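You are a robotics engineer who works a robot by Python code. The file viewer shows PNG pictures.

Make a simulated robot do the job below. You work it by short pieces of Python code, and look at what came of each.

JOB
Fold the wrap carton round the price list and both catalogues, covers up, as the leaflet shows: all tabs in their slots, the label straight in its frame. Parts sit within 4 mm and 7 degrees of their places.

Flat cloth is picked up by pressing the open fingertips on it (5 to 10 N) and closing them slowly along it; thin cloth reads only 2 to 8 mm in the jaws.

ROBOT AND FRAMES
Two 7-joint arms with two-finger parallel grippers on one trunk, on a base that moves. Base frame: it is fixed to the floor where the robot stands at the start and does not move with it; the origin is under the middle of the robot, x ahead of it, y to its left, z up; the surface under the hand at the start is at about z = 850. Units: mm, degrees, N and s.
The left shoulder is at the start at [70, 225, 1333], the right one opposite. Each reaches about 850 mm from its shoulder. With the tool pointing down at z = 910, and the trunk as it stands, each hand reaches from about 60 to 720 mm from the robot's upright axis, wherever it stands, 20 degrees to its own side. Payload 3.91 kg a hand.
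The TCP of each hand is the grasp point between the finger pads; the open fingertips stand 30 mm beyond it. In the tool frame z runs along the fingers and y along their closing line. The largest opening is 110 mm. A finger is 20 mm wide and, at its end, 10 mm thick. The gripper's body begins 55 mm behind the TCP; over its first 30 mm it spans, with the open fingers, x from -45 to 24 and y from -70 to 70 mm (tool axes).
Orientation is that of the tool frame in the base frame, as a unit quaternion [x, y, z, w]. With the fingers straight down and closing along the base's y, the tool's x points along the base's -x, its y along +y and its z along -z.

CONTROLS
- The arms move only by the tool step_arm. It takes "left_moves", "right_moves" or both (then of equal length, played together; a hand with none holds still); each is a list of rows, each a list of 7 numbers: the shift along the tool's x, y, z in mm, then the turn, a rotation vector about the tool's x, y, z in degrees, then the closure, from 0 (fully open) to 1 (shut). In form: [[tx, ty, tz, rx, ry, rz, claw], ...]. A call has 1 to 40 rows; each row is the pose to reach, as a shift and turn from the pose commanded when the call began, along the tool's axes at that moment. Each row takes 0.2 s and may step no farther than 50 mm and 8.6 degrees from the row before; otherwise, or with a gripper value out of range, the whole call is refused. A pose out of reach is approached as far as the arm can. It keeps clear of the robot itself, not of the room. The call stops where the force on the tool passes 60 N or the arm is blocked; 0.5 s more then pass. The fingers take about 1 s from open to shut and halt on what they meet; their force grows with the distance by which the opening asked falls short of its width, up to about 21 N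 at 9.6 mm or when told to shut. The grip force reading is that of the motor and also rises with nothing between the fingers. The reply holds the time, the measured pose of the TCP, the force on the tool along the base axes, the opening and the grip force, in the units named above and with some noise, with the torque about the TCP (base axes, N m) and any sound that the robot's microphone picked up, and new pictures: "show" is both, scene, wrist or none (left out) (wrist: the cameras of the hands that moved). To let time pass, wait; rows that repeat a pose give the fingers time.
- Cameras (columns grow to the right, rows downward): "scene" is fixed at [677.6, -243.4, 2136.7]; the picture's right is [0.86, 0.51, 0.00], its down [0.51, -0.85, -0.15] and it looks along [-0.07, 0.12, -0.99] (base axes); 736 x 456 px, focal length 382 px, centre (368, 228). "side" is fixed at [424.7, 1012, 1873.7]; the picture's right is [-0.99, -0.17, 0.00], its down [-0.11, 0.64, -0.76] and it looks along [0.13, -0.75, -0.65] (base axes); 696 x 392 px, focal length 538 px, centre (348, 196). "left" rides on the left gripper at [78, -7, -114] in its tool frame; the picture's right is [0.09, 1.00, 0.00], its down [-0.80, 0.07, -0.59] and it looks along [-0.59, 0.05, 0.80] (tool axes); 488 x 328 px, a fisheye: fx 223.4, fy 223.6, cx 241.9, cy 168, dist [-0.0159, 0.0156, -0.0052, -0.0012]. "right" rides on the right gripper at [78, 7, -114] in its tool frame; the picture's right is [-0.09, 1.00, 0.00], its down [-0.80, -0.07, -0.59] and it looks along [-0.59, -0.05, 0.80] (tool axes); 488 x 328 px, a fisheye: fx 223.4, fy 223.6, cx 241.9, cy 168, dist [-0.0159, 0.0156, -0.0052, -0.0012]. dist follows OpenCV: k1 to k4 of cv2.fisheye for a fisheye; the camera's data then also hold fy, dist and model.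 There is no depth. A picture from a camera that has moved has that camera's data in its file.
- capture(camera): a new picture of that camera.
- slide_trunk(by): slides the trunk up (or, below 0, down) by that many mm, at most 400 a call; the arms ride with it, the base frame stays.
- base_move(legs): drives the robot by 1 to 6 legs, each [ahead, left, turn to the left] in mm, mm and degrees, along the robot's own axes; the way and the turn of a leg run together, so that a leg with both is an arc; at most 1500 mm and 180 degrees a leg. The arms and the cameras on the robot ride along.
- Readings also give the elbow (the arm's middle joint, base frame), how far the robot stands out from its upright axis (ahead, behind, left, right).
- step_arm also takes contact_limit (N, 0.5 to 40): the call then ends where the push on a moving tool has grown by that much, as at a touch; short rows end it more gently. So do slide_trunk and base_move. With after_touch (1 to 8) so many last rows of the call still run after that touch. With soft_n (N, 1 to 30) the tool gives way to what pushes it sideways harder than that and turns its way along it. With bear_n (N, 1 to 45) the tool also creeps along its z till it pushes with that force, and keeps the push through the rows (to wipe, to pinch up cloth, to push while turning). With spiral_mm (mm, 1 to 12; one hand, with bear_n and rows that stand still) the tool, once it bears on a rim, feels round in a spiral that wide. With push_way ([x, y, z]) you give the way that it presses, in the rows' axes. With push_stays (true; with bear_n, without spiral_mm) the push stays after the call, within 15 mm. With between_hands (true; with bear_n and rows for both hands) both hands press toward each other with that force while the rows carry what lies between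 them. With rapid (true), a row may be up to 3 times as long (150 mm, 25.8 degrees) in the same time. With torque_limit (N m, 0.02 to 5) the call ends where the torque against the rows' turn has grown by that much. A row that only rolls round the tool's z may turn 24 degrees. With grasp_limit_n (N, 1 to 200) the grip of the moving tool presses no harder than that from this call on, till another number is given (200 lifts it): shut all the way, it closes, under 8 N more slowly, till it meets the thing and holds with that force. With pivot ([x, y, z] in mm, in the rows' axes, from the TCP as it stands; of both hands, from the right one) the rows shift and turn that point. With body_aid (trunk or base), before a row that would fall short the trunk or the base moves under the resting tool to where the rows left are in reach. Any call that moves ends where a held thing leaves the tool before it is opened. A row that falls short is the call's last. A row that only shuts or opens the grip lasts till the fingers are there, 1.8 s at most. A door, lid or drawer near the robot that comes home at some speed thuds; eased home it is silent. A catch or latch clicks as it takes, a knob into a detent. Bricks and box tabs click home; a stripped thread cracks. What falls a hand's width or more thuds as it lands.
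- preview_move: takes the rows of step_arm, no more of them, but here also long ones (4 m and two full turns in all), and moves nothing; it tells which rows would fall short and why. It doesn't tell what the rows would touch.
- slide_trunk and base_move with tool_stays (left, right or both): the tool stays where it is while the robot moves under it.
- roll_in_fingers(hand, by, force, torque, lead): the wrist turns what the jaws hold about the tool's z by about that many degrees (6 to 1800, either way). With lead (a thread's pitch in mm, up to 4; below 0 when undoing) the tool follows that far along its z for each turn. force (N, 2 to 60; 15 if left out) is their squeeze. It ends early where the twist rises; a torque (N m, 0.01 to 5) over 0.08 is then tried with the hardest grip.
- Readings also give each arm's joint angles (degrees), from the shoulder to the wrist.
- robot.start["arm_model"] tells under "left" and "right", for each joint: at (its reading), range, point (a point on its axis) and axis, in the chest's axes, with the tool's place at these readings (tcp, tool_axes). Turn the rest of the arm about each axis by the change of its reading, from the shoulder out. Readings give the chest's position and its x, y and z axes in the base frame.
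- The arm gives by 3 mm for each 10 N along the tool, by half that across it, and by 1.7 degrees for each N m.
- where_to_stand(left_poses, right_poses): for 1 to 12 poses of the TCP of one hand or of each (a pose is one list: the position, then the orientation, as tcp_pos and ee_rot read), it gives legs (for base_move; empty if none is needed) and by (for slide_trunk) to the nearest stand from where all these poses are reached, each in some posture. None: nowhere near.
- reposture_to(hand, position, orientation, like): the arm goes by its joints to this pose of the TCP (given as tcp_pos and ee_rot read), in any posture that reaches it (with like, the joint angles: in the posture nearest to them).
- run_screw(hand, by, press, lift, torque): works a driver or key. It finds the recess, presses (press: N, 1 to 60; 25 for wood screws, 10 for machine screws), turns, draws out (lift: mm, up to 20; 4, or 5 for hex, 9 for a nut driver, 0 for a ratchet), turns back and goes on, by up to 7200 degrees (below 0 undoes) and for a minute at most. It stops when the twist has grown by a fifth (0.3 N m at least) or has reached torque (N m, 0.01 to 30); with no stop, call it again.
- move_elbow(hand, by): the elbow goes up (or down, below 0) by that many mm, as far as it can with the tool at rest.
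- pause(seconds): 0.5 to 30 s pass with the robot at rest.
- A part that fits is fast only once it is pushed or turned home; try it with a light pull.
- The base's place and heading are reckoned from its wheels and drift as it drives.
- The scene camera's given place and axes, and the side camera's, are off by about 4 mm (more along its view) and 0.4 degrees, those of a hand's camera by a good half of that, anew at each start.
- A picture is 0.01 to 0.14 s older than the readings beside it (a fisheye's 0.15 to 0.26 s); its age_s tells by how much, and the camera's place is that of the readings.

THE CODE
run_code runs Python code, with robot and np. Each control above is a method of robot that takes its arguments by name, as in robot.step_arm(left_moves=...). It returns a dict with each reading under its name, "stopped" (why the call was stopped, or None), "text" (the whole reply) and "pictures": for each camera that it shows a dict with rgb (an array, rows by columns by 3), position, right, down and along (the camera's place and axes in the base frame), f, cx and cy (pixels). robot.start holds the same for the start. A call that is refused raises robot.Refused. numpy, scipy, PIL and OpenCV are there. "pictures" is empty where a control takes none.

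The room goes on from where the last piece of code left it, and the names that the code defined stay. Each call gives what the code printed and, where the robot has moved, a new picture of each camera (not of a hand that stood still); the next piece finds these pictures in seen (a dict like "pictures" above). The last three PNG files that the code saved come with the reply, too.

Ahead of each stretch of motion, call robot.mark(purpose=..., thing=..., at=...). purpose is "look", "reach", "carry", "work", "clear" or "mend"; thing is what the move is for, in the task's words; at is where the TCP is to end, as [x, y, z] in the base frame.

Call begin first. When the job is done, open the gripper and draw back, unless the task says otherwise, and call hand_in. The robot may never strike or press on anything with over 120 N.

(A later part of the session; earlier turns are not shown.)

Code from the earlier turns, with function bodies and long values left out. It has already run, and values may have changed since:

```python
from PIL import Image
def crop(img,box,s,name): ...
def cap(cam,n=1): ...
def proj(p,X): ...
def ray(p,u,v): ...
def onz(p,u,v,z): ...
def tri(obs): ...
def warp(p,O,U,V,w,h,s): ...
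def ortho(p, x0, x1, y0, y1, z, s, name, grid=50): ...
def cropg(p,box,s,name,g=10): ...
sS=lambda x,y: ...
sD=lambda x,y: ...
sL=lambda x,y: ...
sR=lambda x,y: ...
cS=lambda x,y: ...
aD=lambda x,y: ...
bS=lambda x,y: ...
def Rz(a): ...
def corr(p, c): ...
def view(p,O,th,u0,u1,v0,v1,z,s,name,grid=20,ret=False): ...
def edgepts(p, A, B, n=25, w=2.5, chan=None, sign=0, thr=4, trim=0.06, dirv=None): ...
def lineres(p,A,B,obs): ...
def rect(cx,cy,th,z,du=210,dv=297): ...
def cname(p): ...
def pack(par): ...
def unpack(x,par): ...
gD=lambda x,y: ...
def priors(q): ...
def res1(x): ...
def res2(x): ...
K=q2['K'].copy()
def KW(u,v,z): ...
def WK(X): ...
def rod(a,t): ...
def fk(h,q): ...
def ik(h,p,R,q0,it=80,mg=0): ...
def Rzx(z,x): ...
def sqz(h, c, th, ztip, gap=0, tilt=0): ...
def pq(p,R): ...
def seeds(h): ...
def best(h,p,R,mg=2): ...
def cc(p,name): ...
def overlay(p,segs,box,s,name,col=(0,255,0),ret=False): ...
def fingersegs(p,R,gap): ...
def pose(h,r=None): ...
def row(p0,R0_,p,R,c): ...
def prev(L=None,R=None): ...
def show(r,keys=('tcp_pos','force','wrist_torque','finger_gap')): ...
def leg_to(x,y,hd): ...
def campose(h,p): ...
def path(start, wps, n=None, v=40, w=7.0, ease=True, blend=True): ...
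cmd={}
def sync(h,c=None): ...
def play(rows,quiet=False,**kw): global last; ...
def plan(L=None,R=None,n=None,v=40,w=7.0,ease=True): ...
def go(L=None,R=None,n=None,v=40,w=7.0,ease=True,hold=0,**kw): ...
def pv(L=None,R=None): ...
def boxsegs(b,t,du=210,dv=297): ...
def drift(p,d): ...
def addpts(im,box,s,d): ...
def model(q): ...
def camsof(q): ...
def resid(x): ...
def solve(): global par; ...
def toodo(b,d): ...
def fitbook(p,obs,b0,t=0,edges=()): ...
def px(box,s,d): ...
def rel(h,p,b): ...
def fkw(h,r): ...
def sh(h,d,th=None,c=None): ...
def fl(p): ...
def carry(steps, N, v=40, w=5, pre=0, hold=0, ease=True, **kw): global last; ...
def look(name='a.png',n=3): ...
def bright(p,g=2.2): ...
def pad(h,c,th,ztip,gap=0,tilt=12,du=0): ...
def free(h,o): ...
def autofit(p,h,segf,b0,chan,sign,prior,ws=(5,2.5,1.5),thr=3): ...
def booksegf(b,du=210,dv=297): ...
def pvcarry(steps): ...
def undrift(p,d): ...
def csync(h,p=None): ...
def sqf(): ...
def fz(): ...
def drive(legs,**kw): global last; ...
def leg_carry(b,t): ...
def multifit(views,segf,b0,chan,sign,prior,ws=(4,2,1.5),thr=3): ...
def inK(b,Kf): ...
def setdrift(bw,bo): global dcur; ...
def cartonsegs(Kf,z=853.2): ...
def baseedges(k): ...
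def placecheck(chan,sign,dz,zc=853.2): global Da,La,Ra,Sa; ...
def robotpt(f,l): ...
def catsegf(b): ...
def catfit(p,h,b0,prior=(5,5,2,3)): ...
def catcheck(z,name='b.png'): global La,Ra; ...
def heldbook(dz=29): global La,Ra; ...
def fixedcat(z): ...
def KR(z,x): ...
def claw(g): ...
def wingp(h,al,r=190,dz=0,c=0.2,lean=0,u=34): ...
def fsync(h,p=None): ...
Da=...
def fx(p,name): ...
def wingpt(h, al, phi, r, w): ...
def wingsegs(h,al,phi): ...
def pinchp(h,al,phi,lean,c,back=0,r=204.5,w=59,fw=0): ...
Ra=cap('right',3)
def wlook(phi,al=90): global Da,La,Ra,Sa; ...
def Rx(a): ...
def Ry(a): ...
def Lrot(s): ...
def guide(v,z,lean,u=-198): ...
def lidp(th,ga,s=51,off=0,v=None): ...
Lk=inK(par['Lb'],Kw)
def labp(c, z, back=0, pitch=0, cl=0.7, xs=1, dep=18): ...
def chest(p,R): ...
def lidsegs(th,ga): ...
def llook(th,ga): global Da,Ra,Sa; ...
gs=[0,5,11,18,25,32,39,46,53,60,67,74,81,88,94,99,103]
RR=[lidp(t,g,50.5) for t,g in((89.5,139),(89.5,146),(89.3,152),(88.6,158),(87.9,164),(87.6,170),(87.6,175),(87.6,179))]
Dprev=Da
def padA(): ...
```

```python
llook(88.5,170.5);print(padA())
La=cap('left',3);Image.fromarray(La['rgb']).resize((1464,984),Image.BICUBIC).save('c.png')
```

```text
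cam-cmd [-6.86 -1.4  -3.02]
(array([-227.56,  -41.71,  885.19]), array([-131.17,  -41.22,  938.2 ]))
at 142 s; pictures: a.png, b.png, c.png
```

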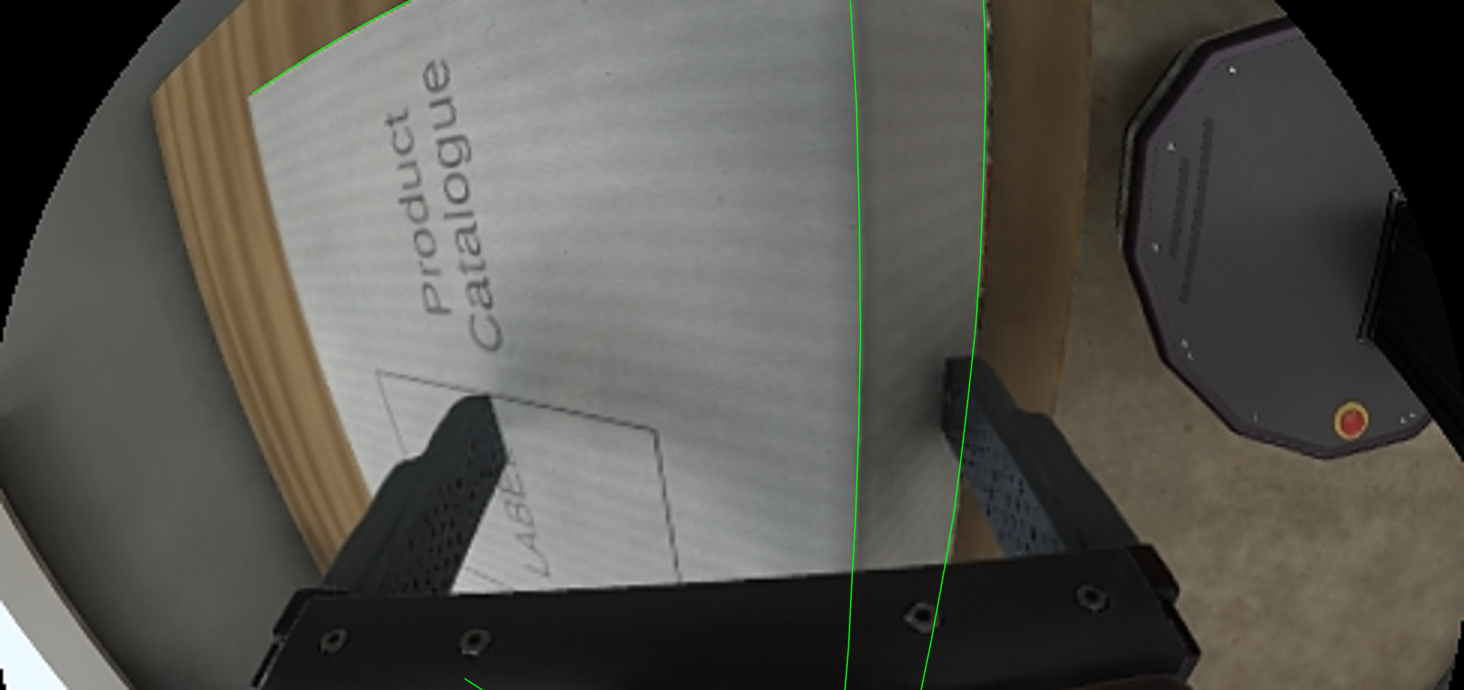

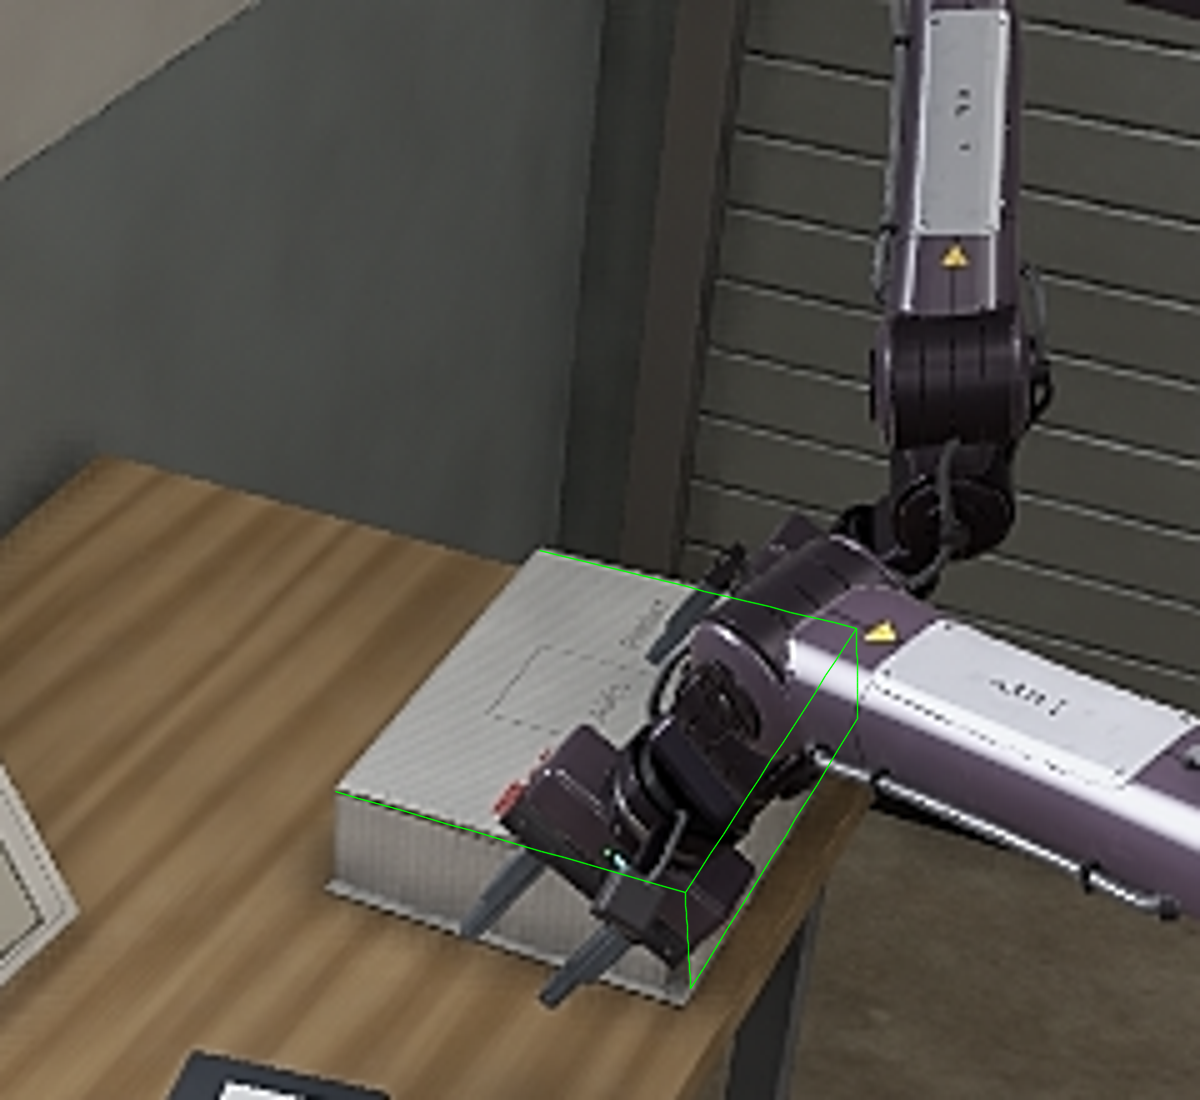

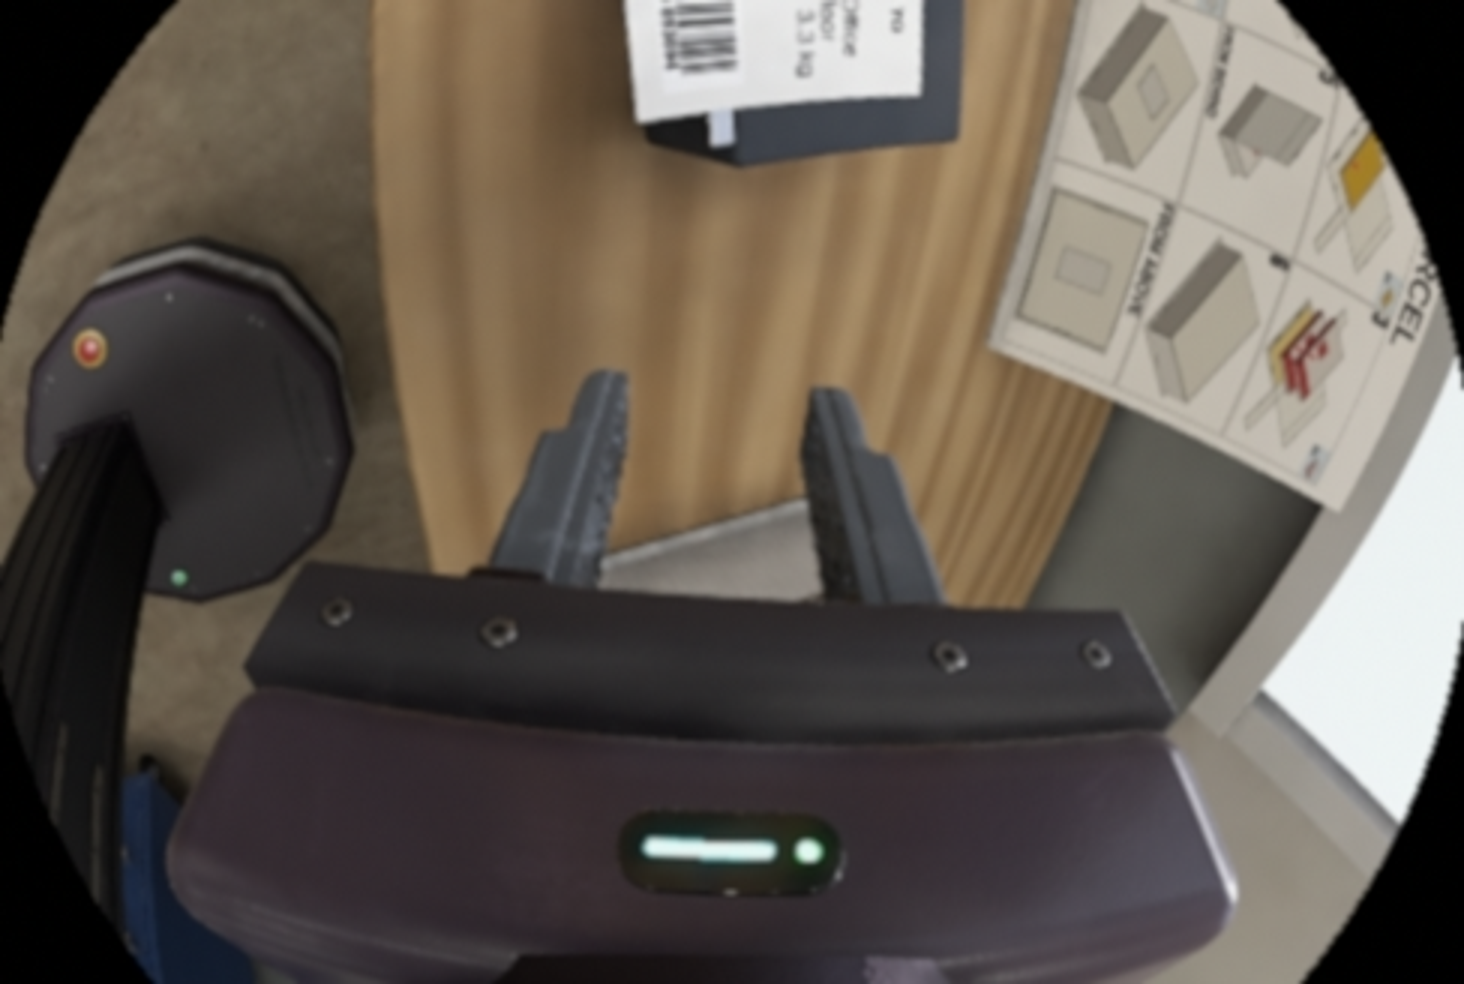

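```python
w=sh('right',[6.5,0,1.5])
robot.mark(purpose='work',thing='front flap of the wrap carton',at=list(map(float,w[0])))
go(R=[w],n=4,hold=2)
llook(88.5,180);print(padA())
```

```text
right meas-cmd K [-5.31 -3.75 -2.6 ] rot [-0.34  1.04  0.05]
t 143.2 stopped: None | base [18.1, -242.5, -17.4] chest [20.3, -242.1, 1334.0]
left K [-202.28  331.26 1019.5 ] F [-0.27  0.54 -0.1 ] T [0.04, 0.02, -0.01] gap 41.2 gf 0.0 q [104.0, 106.9, -124.3, 138.0, -48.4, -31.0, 17.9]
right K [-185.76  -43.75  939.9 ] F [-7.1   0.62 -0.6 ] T [0.17, 0.33, -0.05] gap 109.9 gf 0.4 q [98.4, 2.0, -130.9, 116.1, -60.0, -36.2, 111.6]
{'left_mean force': [0.1, 0.18, -0.2], 'right_mean force': [-6.24, 2.59, -0.26], "right joints allow a turn about the tool's z of": [80.0, -100.0]}
cam-cmd [-5.93 -1.37 -1.99]
(array([-219.99,  -41.59,  887.63]), array([-123.74,  -41.38,  940.89]))
at 143 s; pictures: scene, right, side, a.png, b.png
```

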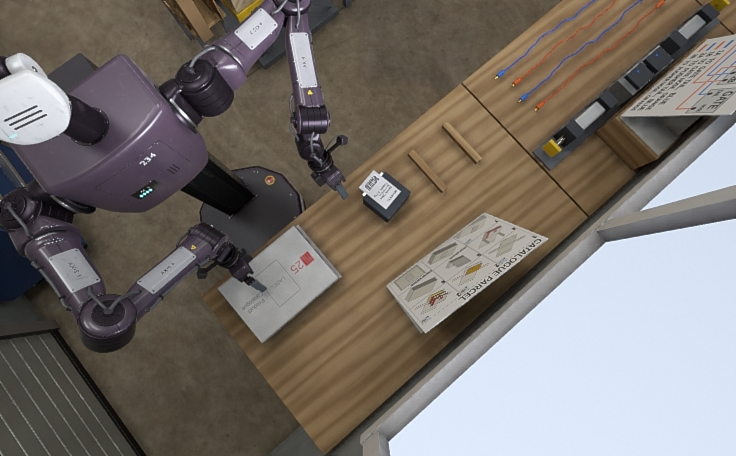

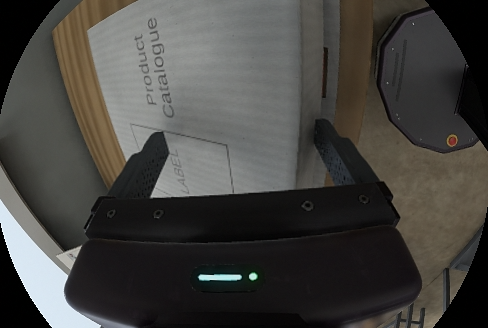

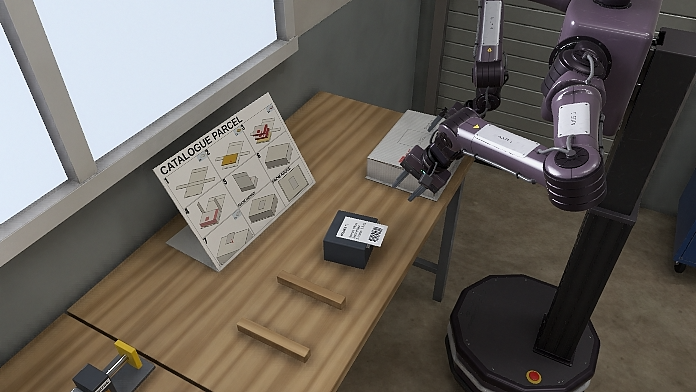

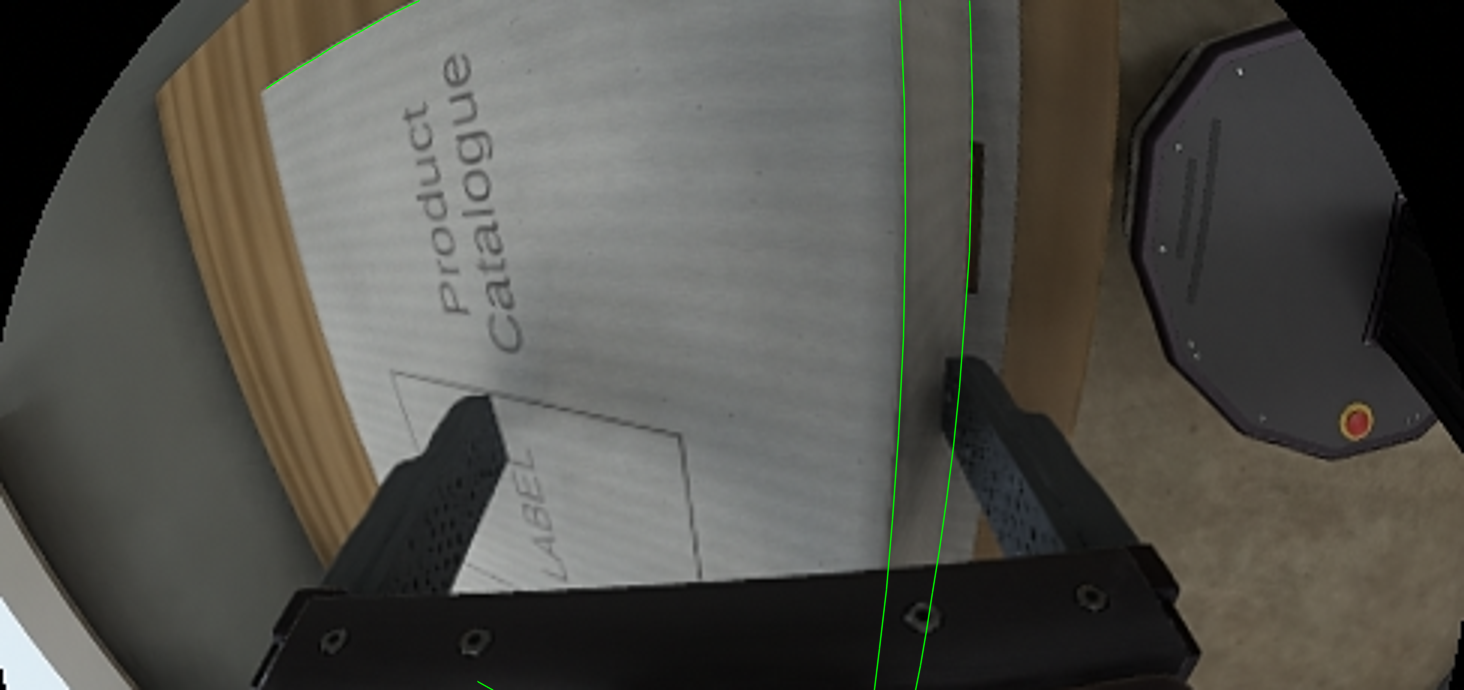

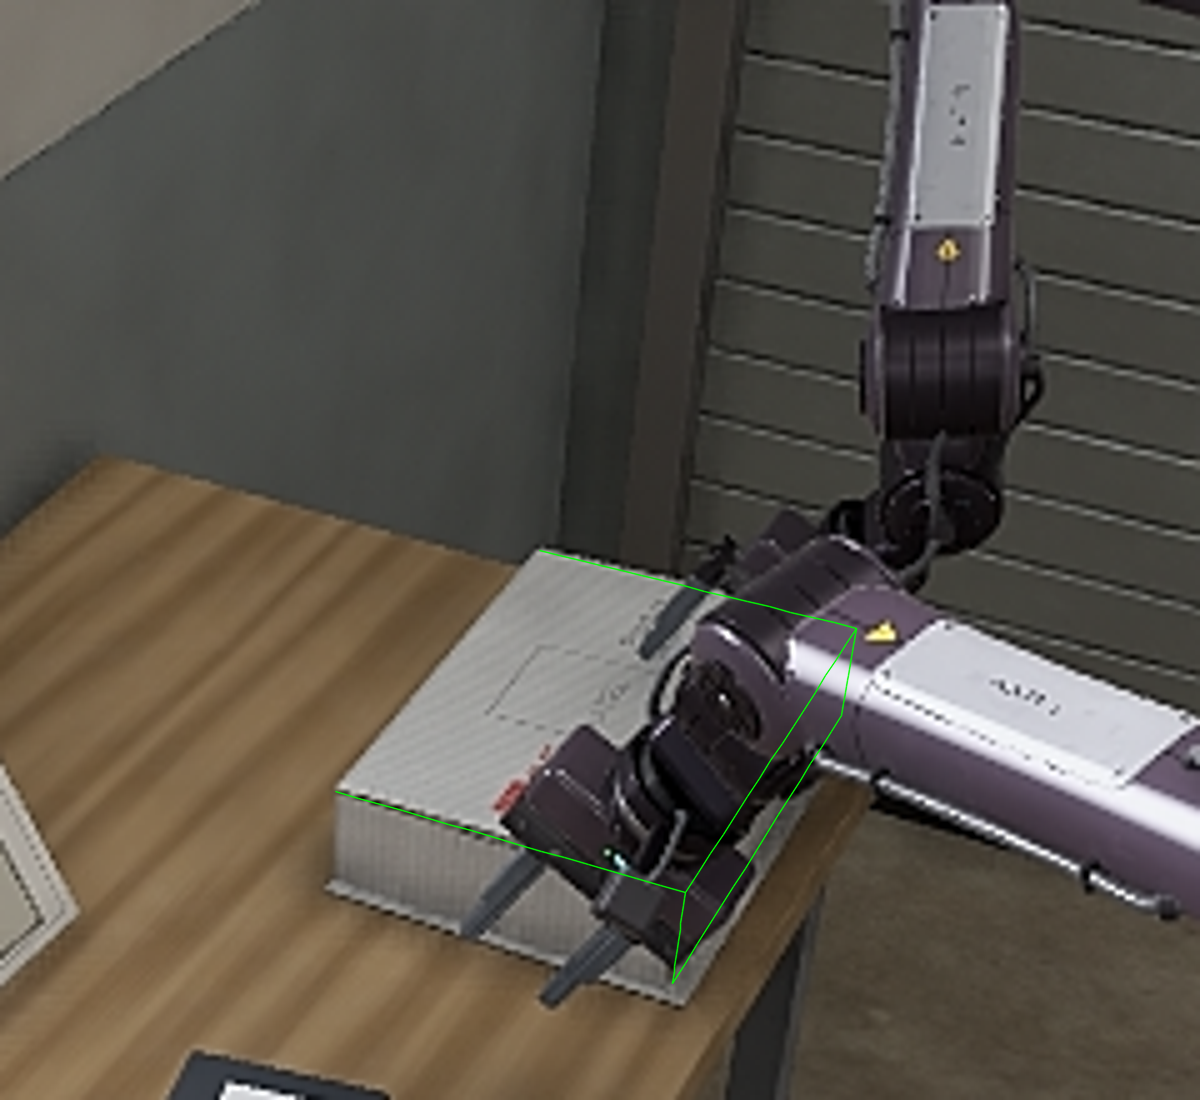

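```python
Ra=cap('right',10)
im=Image.fromarray(np.clip(Ra['rgb'].astype(float)*2,0,255).astype(np.uint8)).crop((285,20,355,130)).resize((700,1100),Image.BICUBIC);im.save('a.png')
p=cc(Ra,'right')
for u in (-232,-223,-221.5,-220,-217): print(u,proj(p,np.array([KW(u,-80,853.7),KW(u,-80,857),KW(u,-80,860)])).round(1).tolist())
print(WK(p['position']))
```

```text
-232 [[338.9, 74.0], [338.4, 74.7], [338.0, 75.4]]
-223 [[328.0, 72.5], [327.4, 73.2], [326.8, 73.9]]
-221.5 [[326.2, 72.2], [325.5, 73.0], [324.9, 73.6]]
-220 [[324.4, 72.0], [323.7, 72.7], [323.1, 73.4]]
-217 [[320.8, 71.5], [320.0, 72.3], [319.4, 72.9]]
[-248.8  -117.23 1036.08]
at 143 s; pictures: a.png
```

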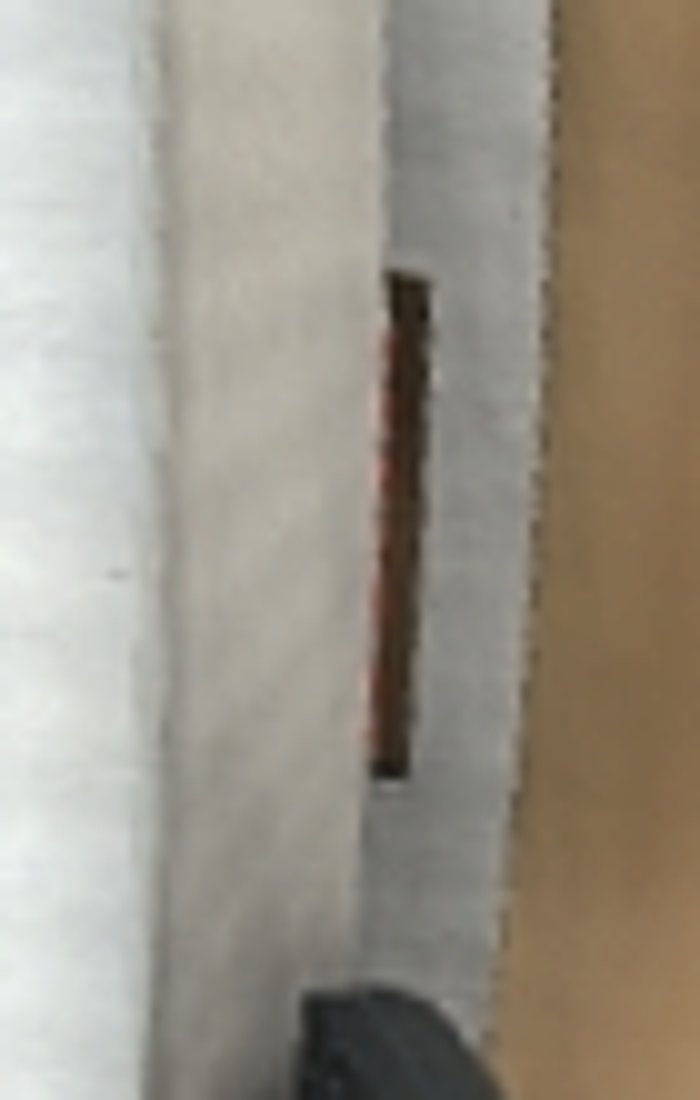

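```python
W=[sh('right',d) for d in ([-0.7,0,-1],[-1,0,-3],[-1,0,-5],[-1,0,-7],[-1,0,-9],[-1,0,-9],[-1,0,-9])]
robot.mark(purpose='work',thing='front tabs into their slots',at=list(map(float,W[-1][0])))
play({'right':W},contact_limit=15)
llook(89.7,180);print(padA())
Ra=cap('right',10)
Image.fromarray(np.clip(Ra['rgb'].astype(float)*2,0,255).astype(np.uint8)).crop((285,20,355,130)).resize((700,1100),Image.BICUBIC).save('b.png')
```

```text
right meas-cmd K [-3.22 -1.84 -1.8 ] rot [-0.34  1.04  0.05]
t 144.8 stopped: None | base [18.1, -242.5, -17.4] chest [20.3, -242.2, 1334.0]
left K [-202.19  331.29 1019.4 ] F [-0.86 -0.27  0.4 ] T [-0.03, -0.02, -0.01] gap 41.2 gf 0.1 q [104.0, 106.8, -124.3, 137.9, -48.4, -31.0, 17.8]
right K [-184.68  -41.84  931.7 ] F [-6.48 -0.03  2.1 ] T [0.1, 0.42, 0.02] gap 109.9 gf 0.1 q [97.3, 1.6, -131.6, 115.0, -59.3, -36.9, 110.8]
{'left_mean force': [0.03, -0.07, -0.21], 'right_mean force': [-6.42, 1.11, 3.1], "right joints allow a turn about the tool's z of": [80.0, -100.0]}
cam-cmd [-4.49 -1.35  0.17]
(array([-219.61,  -41.58,  880.84]), array([-123.3 ,  -41.27,  933.98]))
at 145 s; pictures: scene, right, side, a.png, b.png
```

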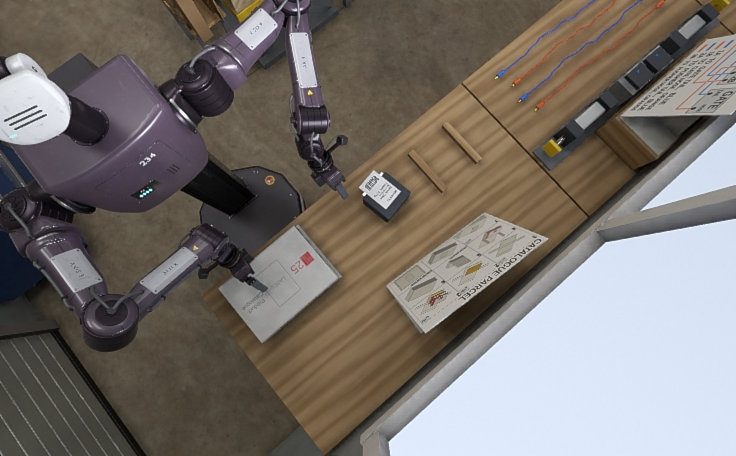

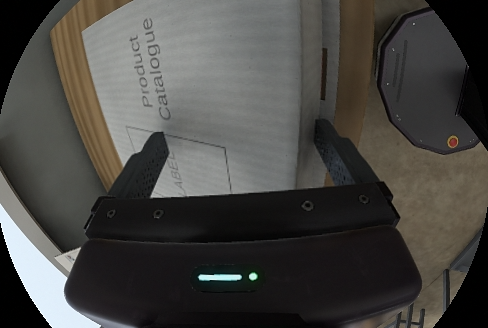

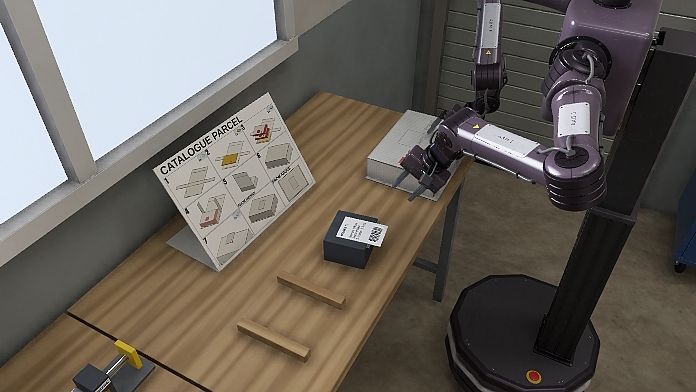

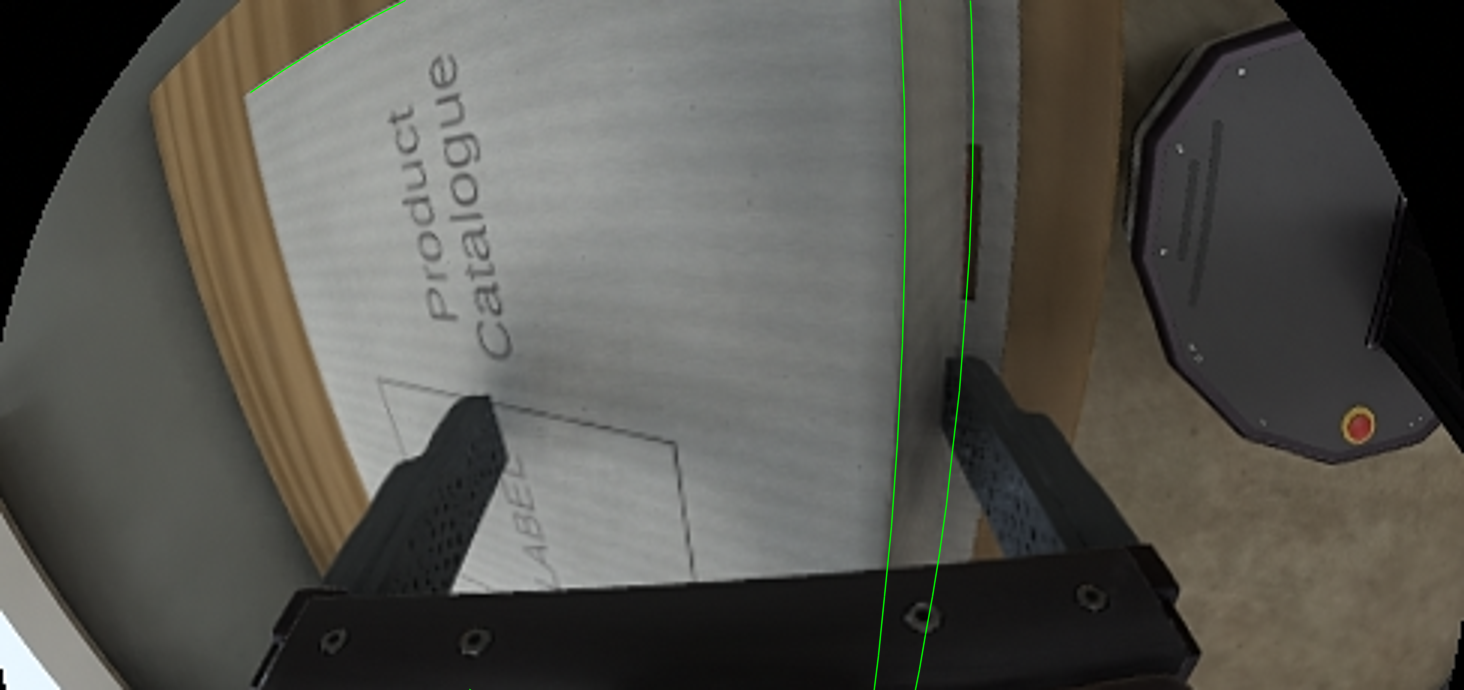

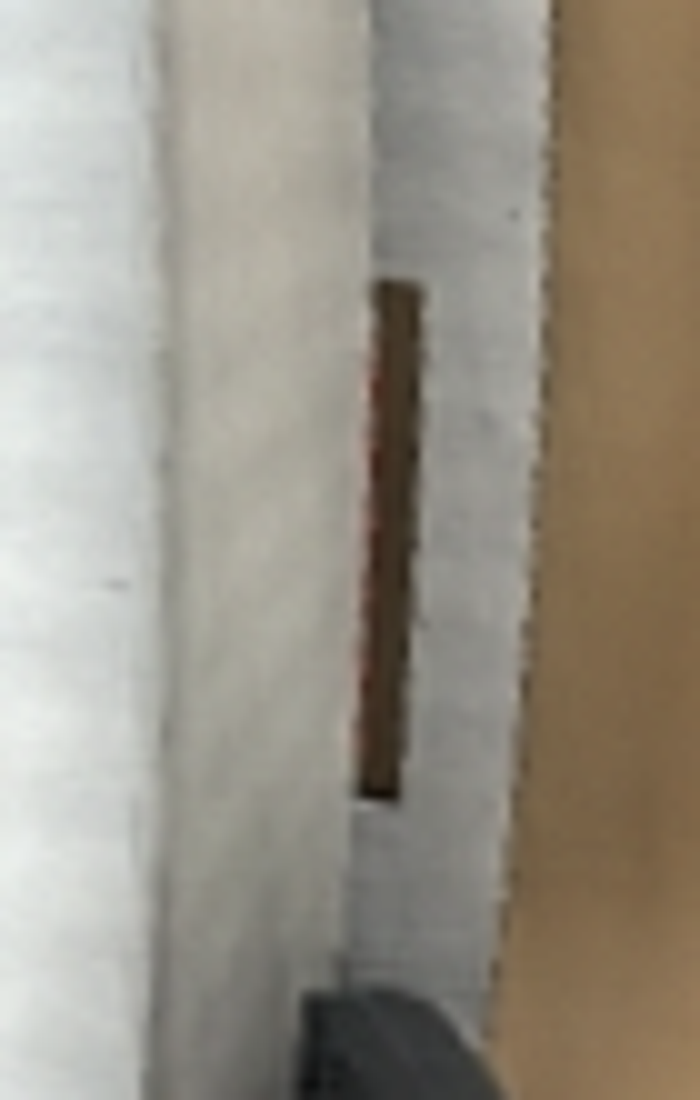

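```python
W=[sh('right',d) for d in ([-1,0,-0.3],[-2,0,-0.6],[-2.3,0,-1.5],[-2.3,0,-1.5],[-2.3,0,-1.5])]
robot.mark(purpose='work',thing='front tabs into their slots',at=list(map(float,W[-1][0])))
play({'right':W},contact_limit=15)
llook(89.7,180);print(padA())
Ra=cap('right',10)
Image.fromarray(np.clip(Ra['rgb'].astype(float)*2,0,255).astype(np.uint8)).crop((285,20,355,130)).resize((700,1100),Image.BICUBIC).save('b.png')
```

```text
right meas-cmd K [-5.95 -3.2  -2.6 ] rot [-0.14  0.65 -0.16]
t 146.2 stopped: None | base [18.2, -242.5, -17.4] chest [20.8, -242.9, 1335.2]
left K [-202.13  331.1  1019.4 ] F [ 0.85 -0.37 -0.3 ] T [0.02, 0.03, 0.02] gap 41.2 gf 0.0 q [104.0, 107.0, -124.3, 138.0, -48.4, -31.1, 17.8]
right K [-189.71  -43.2   929.4 ] F [-4.46  0.18  0.4 ] T [0.08, 0.19, 0.06] gap 109.9 gf 0.1 q [96.8, 1.3, -131.8, 115.1, -59.6, -37.8, 111.6]
{'left_mean force': [-0.49, -0.36, -0.1], 'right_mean force': [-3.44, 1.26, 1.33], "right joints allow a turn about the tool's z of": [80.0, -100.0]}
cam-cmd [-2.89 -2.28 -1.97]
(array([-219.87,  -42.59,  876.92]), array([-124.  ,  -42.12,  930.85]))
at 146 s; pictures: scene, side, a.png, b.png
```

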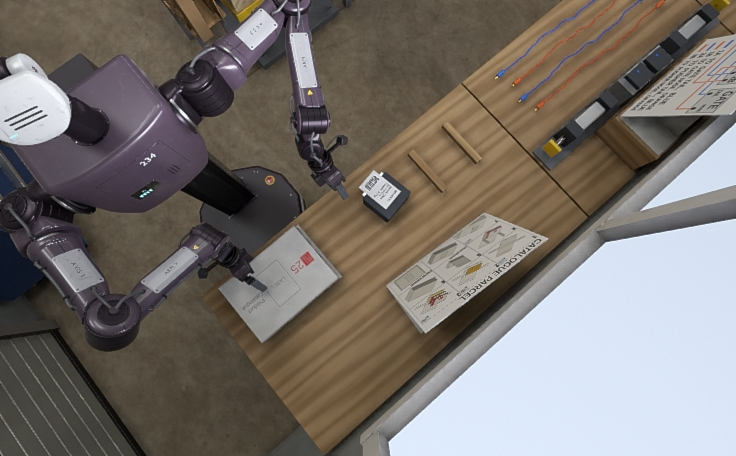

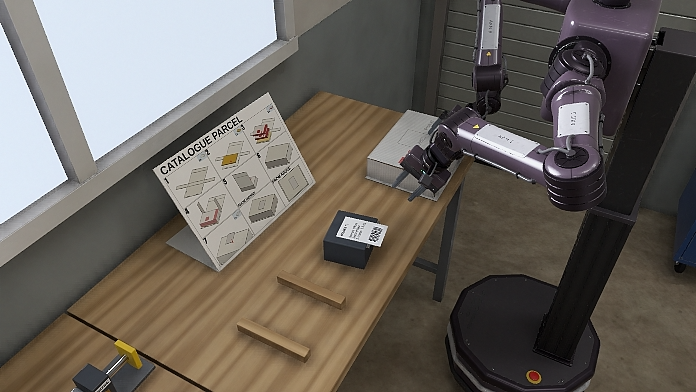

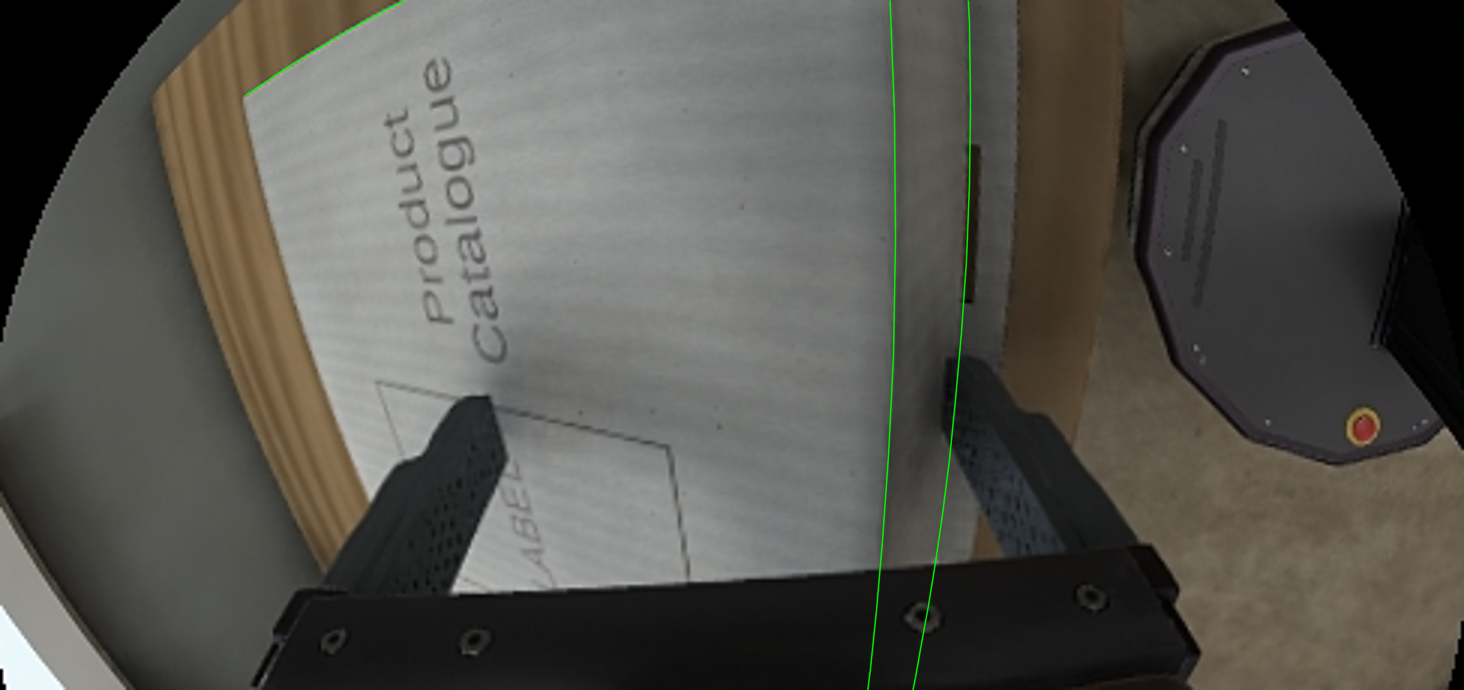

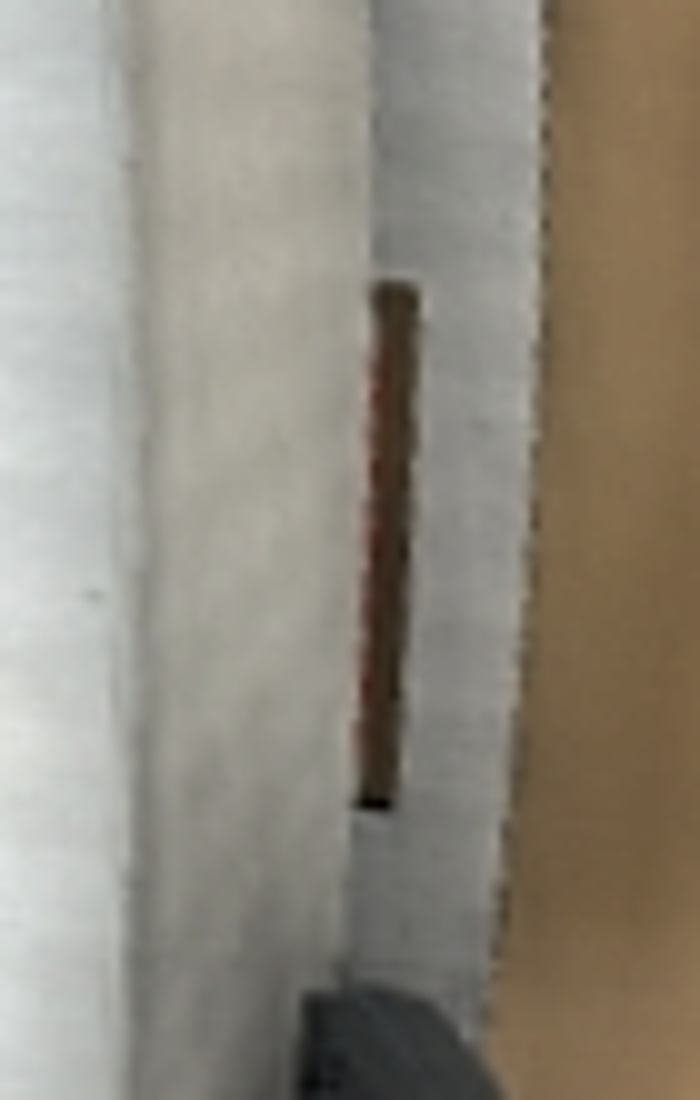

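```python
W=[sh('right',d) for d in ([-0.3,0,-3],[-0.5,0,-6],[-0.8,0,-8],[-1.5,0,-10],[-2.2,0,-12],[-2.9,0,-14],[-3.6,0,-16],[-3.6,0,-16],[-3.6,0,-16])]
robot.mark(purpose='work',thing='front tabs into their slots',at=list(map(float,W[-1][0])))
play({'right':W},contact_limit=18)
llook(90,180);print(padA())
Ra=cap('right',10)
Image.fromarray(np.clip(Ra['rgb'].astype(float)*2,0,255).astype(np.uint8)).crop((285,20,355,130)).resize((700,1100),Image.BICUBIC).save('b.png')
```

```text
right meas-cmd K [-2.27 -2.44  4.2 ] rot [-0.42 -0.76 -0.21]
t 148.4 stopped: stopped in row 9 (right hand): the force on the tool changed by as much as was asked; the commanded pose now lies on the row's line, as far along as the tool got | base [18.2, -242.5, -17.4] chest [21.6, -242.4, 1333.7]
left K [-202.    331.04 1019.5 ] F [-0.16 -0.15 -0.1 ] T [0.01, 0.0, 0.01] gap 41.2 gf 0.0 q [104.1, 107.0, -124.0, 138.2, -48.8, -30.9, 18.1]
right K [-189.63  -42.44  920.2 ] F [-0.36 -0.53  3.9 ] T [-0.03, -0.07, -0.04] gap 109.9 gf 0.1 q [92.9, 2.4, -130.6, 113.8, -62.0, -41.8, 110.8]
{'left_mean force': [0.23, 0.3, 0.42], 'right_mean force': [-3.15, -1.31, 19.75], "right joints allow a turn about the tool's z of": [300.0, -100.0], 'heard': 'click, click', 'stopped in row 9 (right hand)': "the force on the tool changed by as much as was asked; the commanded pose now lies on the row's line, as far along as the tool got"}
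cam-cmd [0.81 0.19 1.01]
(array([-220.68,  -42.4 ,  867.27]), array([-126.21,  -42.31,  923.62]))
at 148 s; pictures: scene, right, side, a.png, b.png
```

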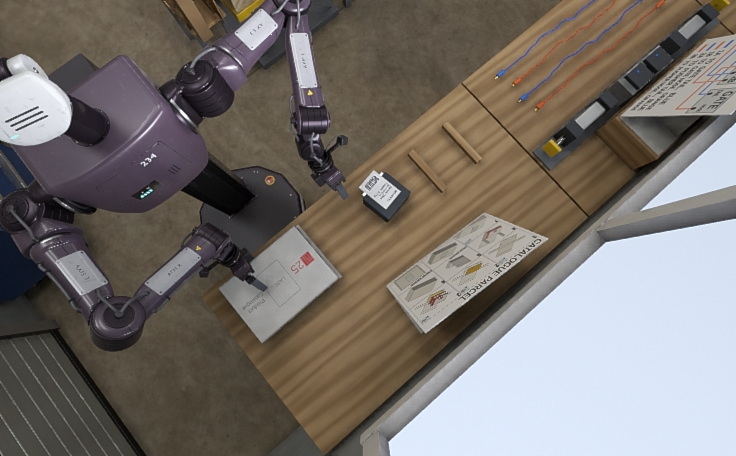

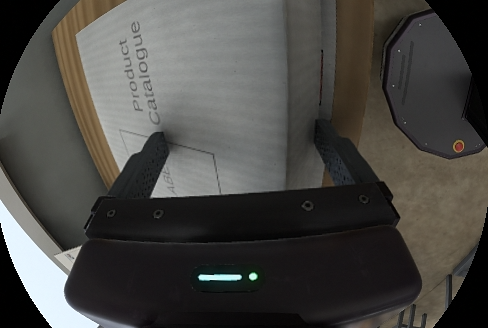

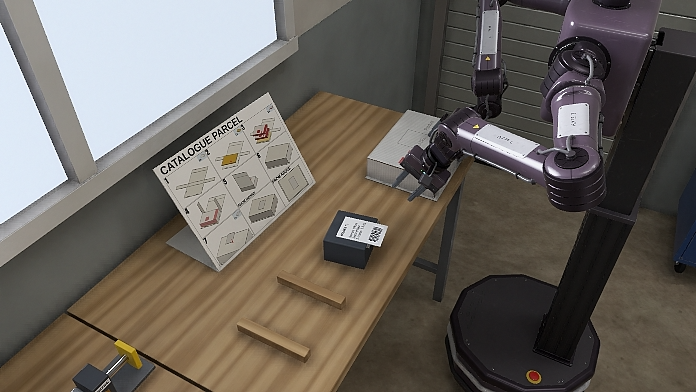

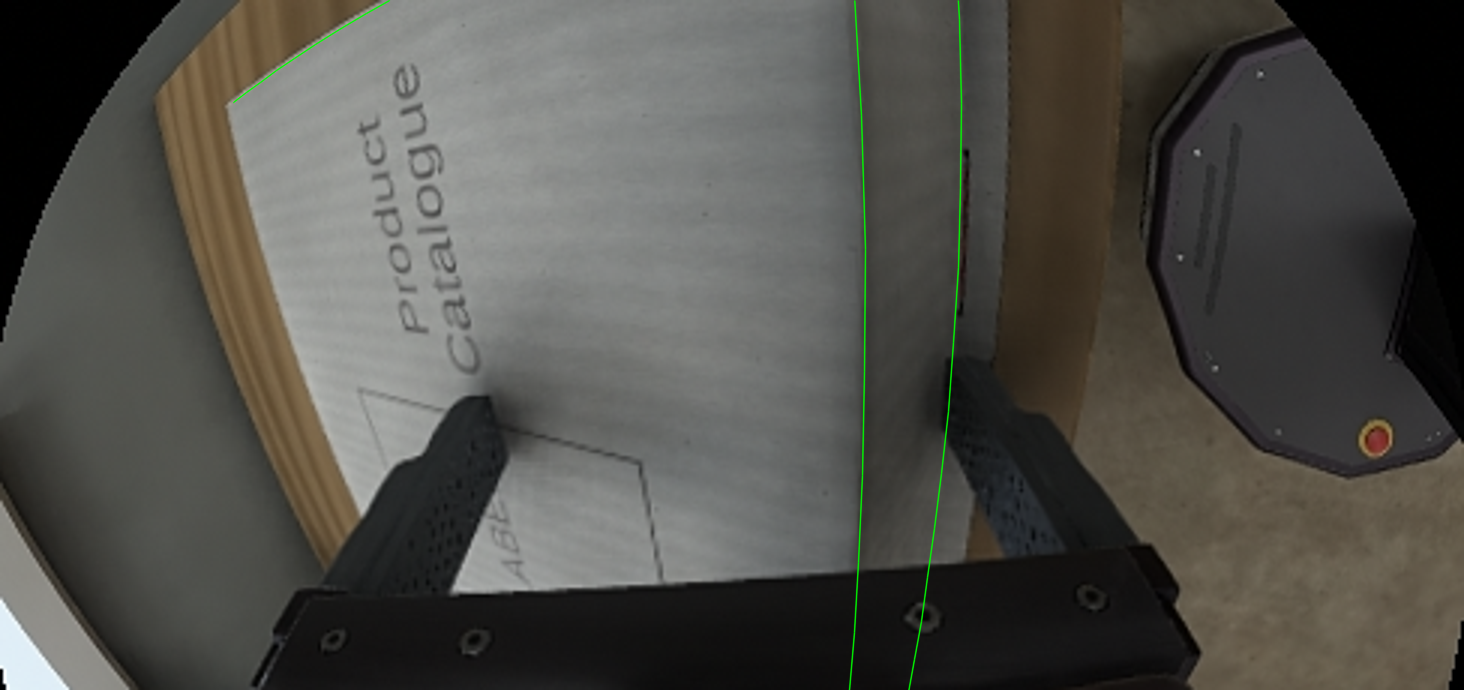

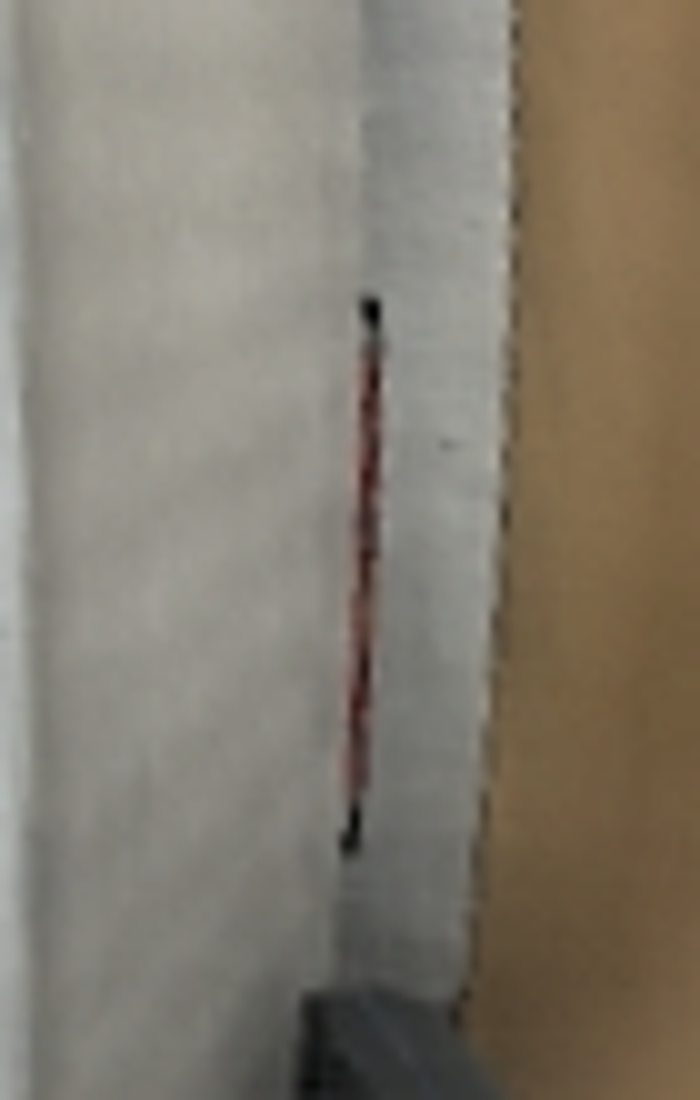

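```python
print(Lk)
def pvq(h,W):
    return robot.preview_move(**{h+'_moves':[row(cmd[h][0],cmd[h][1],*w) for w in W]})['text']
def shf(w,d): return (w[0]-Rz(K[2])@np.array(d,float),w[1],w[2])
Fk=(-110,0,0)
for d in [(0,0,0),(0,0,-150),(-100,100,-150),(-150,100,0),(-150,100,-150),(-150,0,-150),(-200,100,-200),(-200,0,0),(-250,50,-100)]:
    W=[labp(Lk,927,50),labp(Lk,927,0),labp(Lk,960,30),labp(Fk,960,0,7),labp(Fk,936,0,7)]
    print(d,pvq('left',[shf(w,d) for w in W])[:420]);print()
```

```text
[-130.55  440.89    9.69]
(0, 0, 0) left hand would fall short: row 4 (row 4: the arm would meet the other arm; short by 13.0 mm and 0.0 degrees; another posture of the arm reaches the last pose; with body_aid the robot looks for a place from which the rows are in reach)

(0, 0, -150) left hand would fall short: row 1, 4, 5 (row 1: joint 3, 5 at its end (1 is at the shoulder); short by 8.0 mm and 5.0 degrees; the last pose is in reach with the trunk moved by -750.0 mm; with body_aid the robot looks for a place from which the rows are in reach)

(-100, 100, -150) left hand would fall short: row 4, 5 (row 4: the arm would meet the other arm; short by 167.0 mm and 5.0 degrees; the last pose is in reach with the trunk moved by -400.0 mm; with body_aid the robot looks for a place from which the rows are in reach)

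(-150, 100, 0) left hand would fall short: row 4, 5 (row 4: the arm would meet the other arm; short by 155.0 mm and 4.0 degrees; the last pose is in reach with the trunk moved by -400.0 mm; with body_aid the robot looks for a place from which the rows are in reach)

(-150, 100, -150) left hand would fall short: row 4, 5 (row 4: the arm would meet the other arm; short by 170.0 mm and 5.0 degrees; the last pose is in reach with the trunk moved by -300.0 mm; with body_aid the robot looks for a place from which the rows are in reach)

(-150, 0, -150) left hand would fall short: row 4, 5 (row 4: the arm would meet the other arm; short by 59.0 mm and 1.0 degrees; the last pose is in reach with the trunk moved by -150.0 mm; with body_aid the robot looks for a place from which the rows are in reach)

(-200, 100, -200) left hand would fall short: row 4, 5 (row 4: the arm would meet the other arm; short by 170.0 mm and 5.0 degrees; another posture of the arm reaches the last pose; with body_aid the robot looks for a place from which the rows are in reach)

(-200, 0, 0) left hand would fall short: row 4, 5 (row 4: the arm would meet the other arm; short by 30.0 mm and 1.0 degrees; the last pose is in reach with the trunk moved by 100.0 mm; with body_aid the robot looks for a place from which the rows are in reach)

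(-250, 50, -100) left hand would fall short: row 5 (row 5: the arm would meet the other arm; short by 24.0 mm and 0.0 degrees; another posture of the arm reaches the last pose; with body_aid the robot looks for a place from which the rows are in reach)
at 148 s; pictures: scene, side
```

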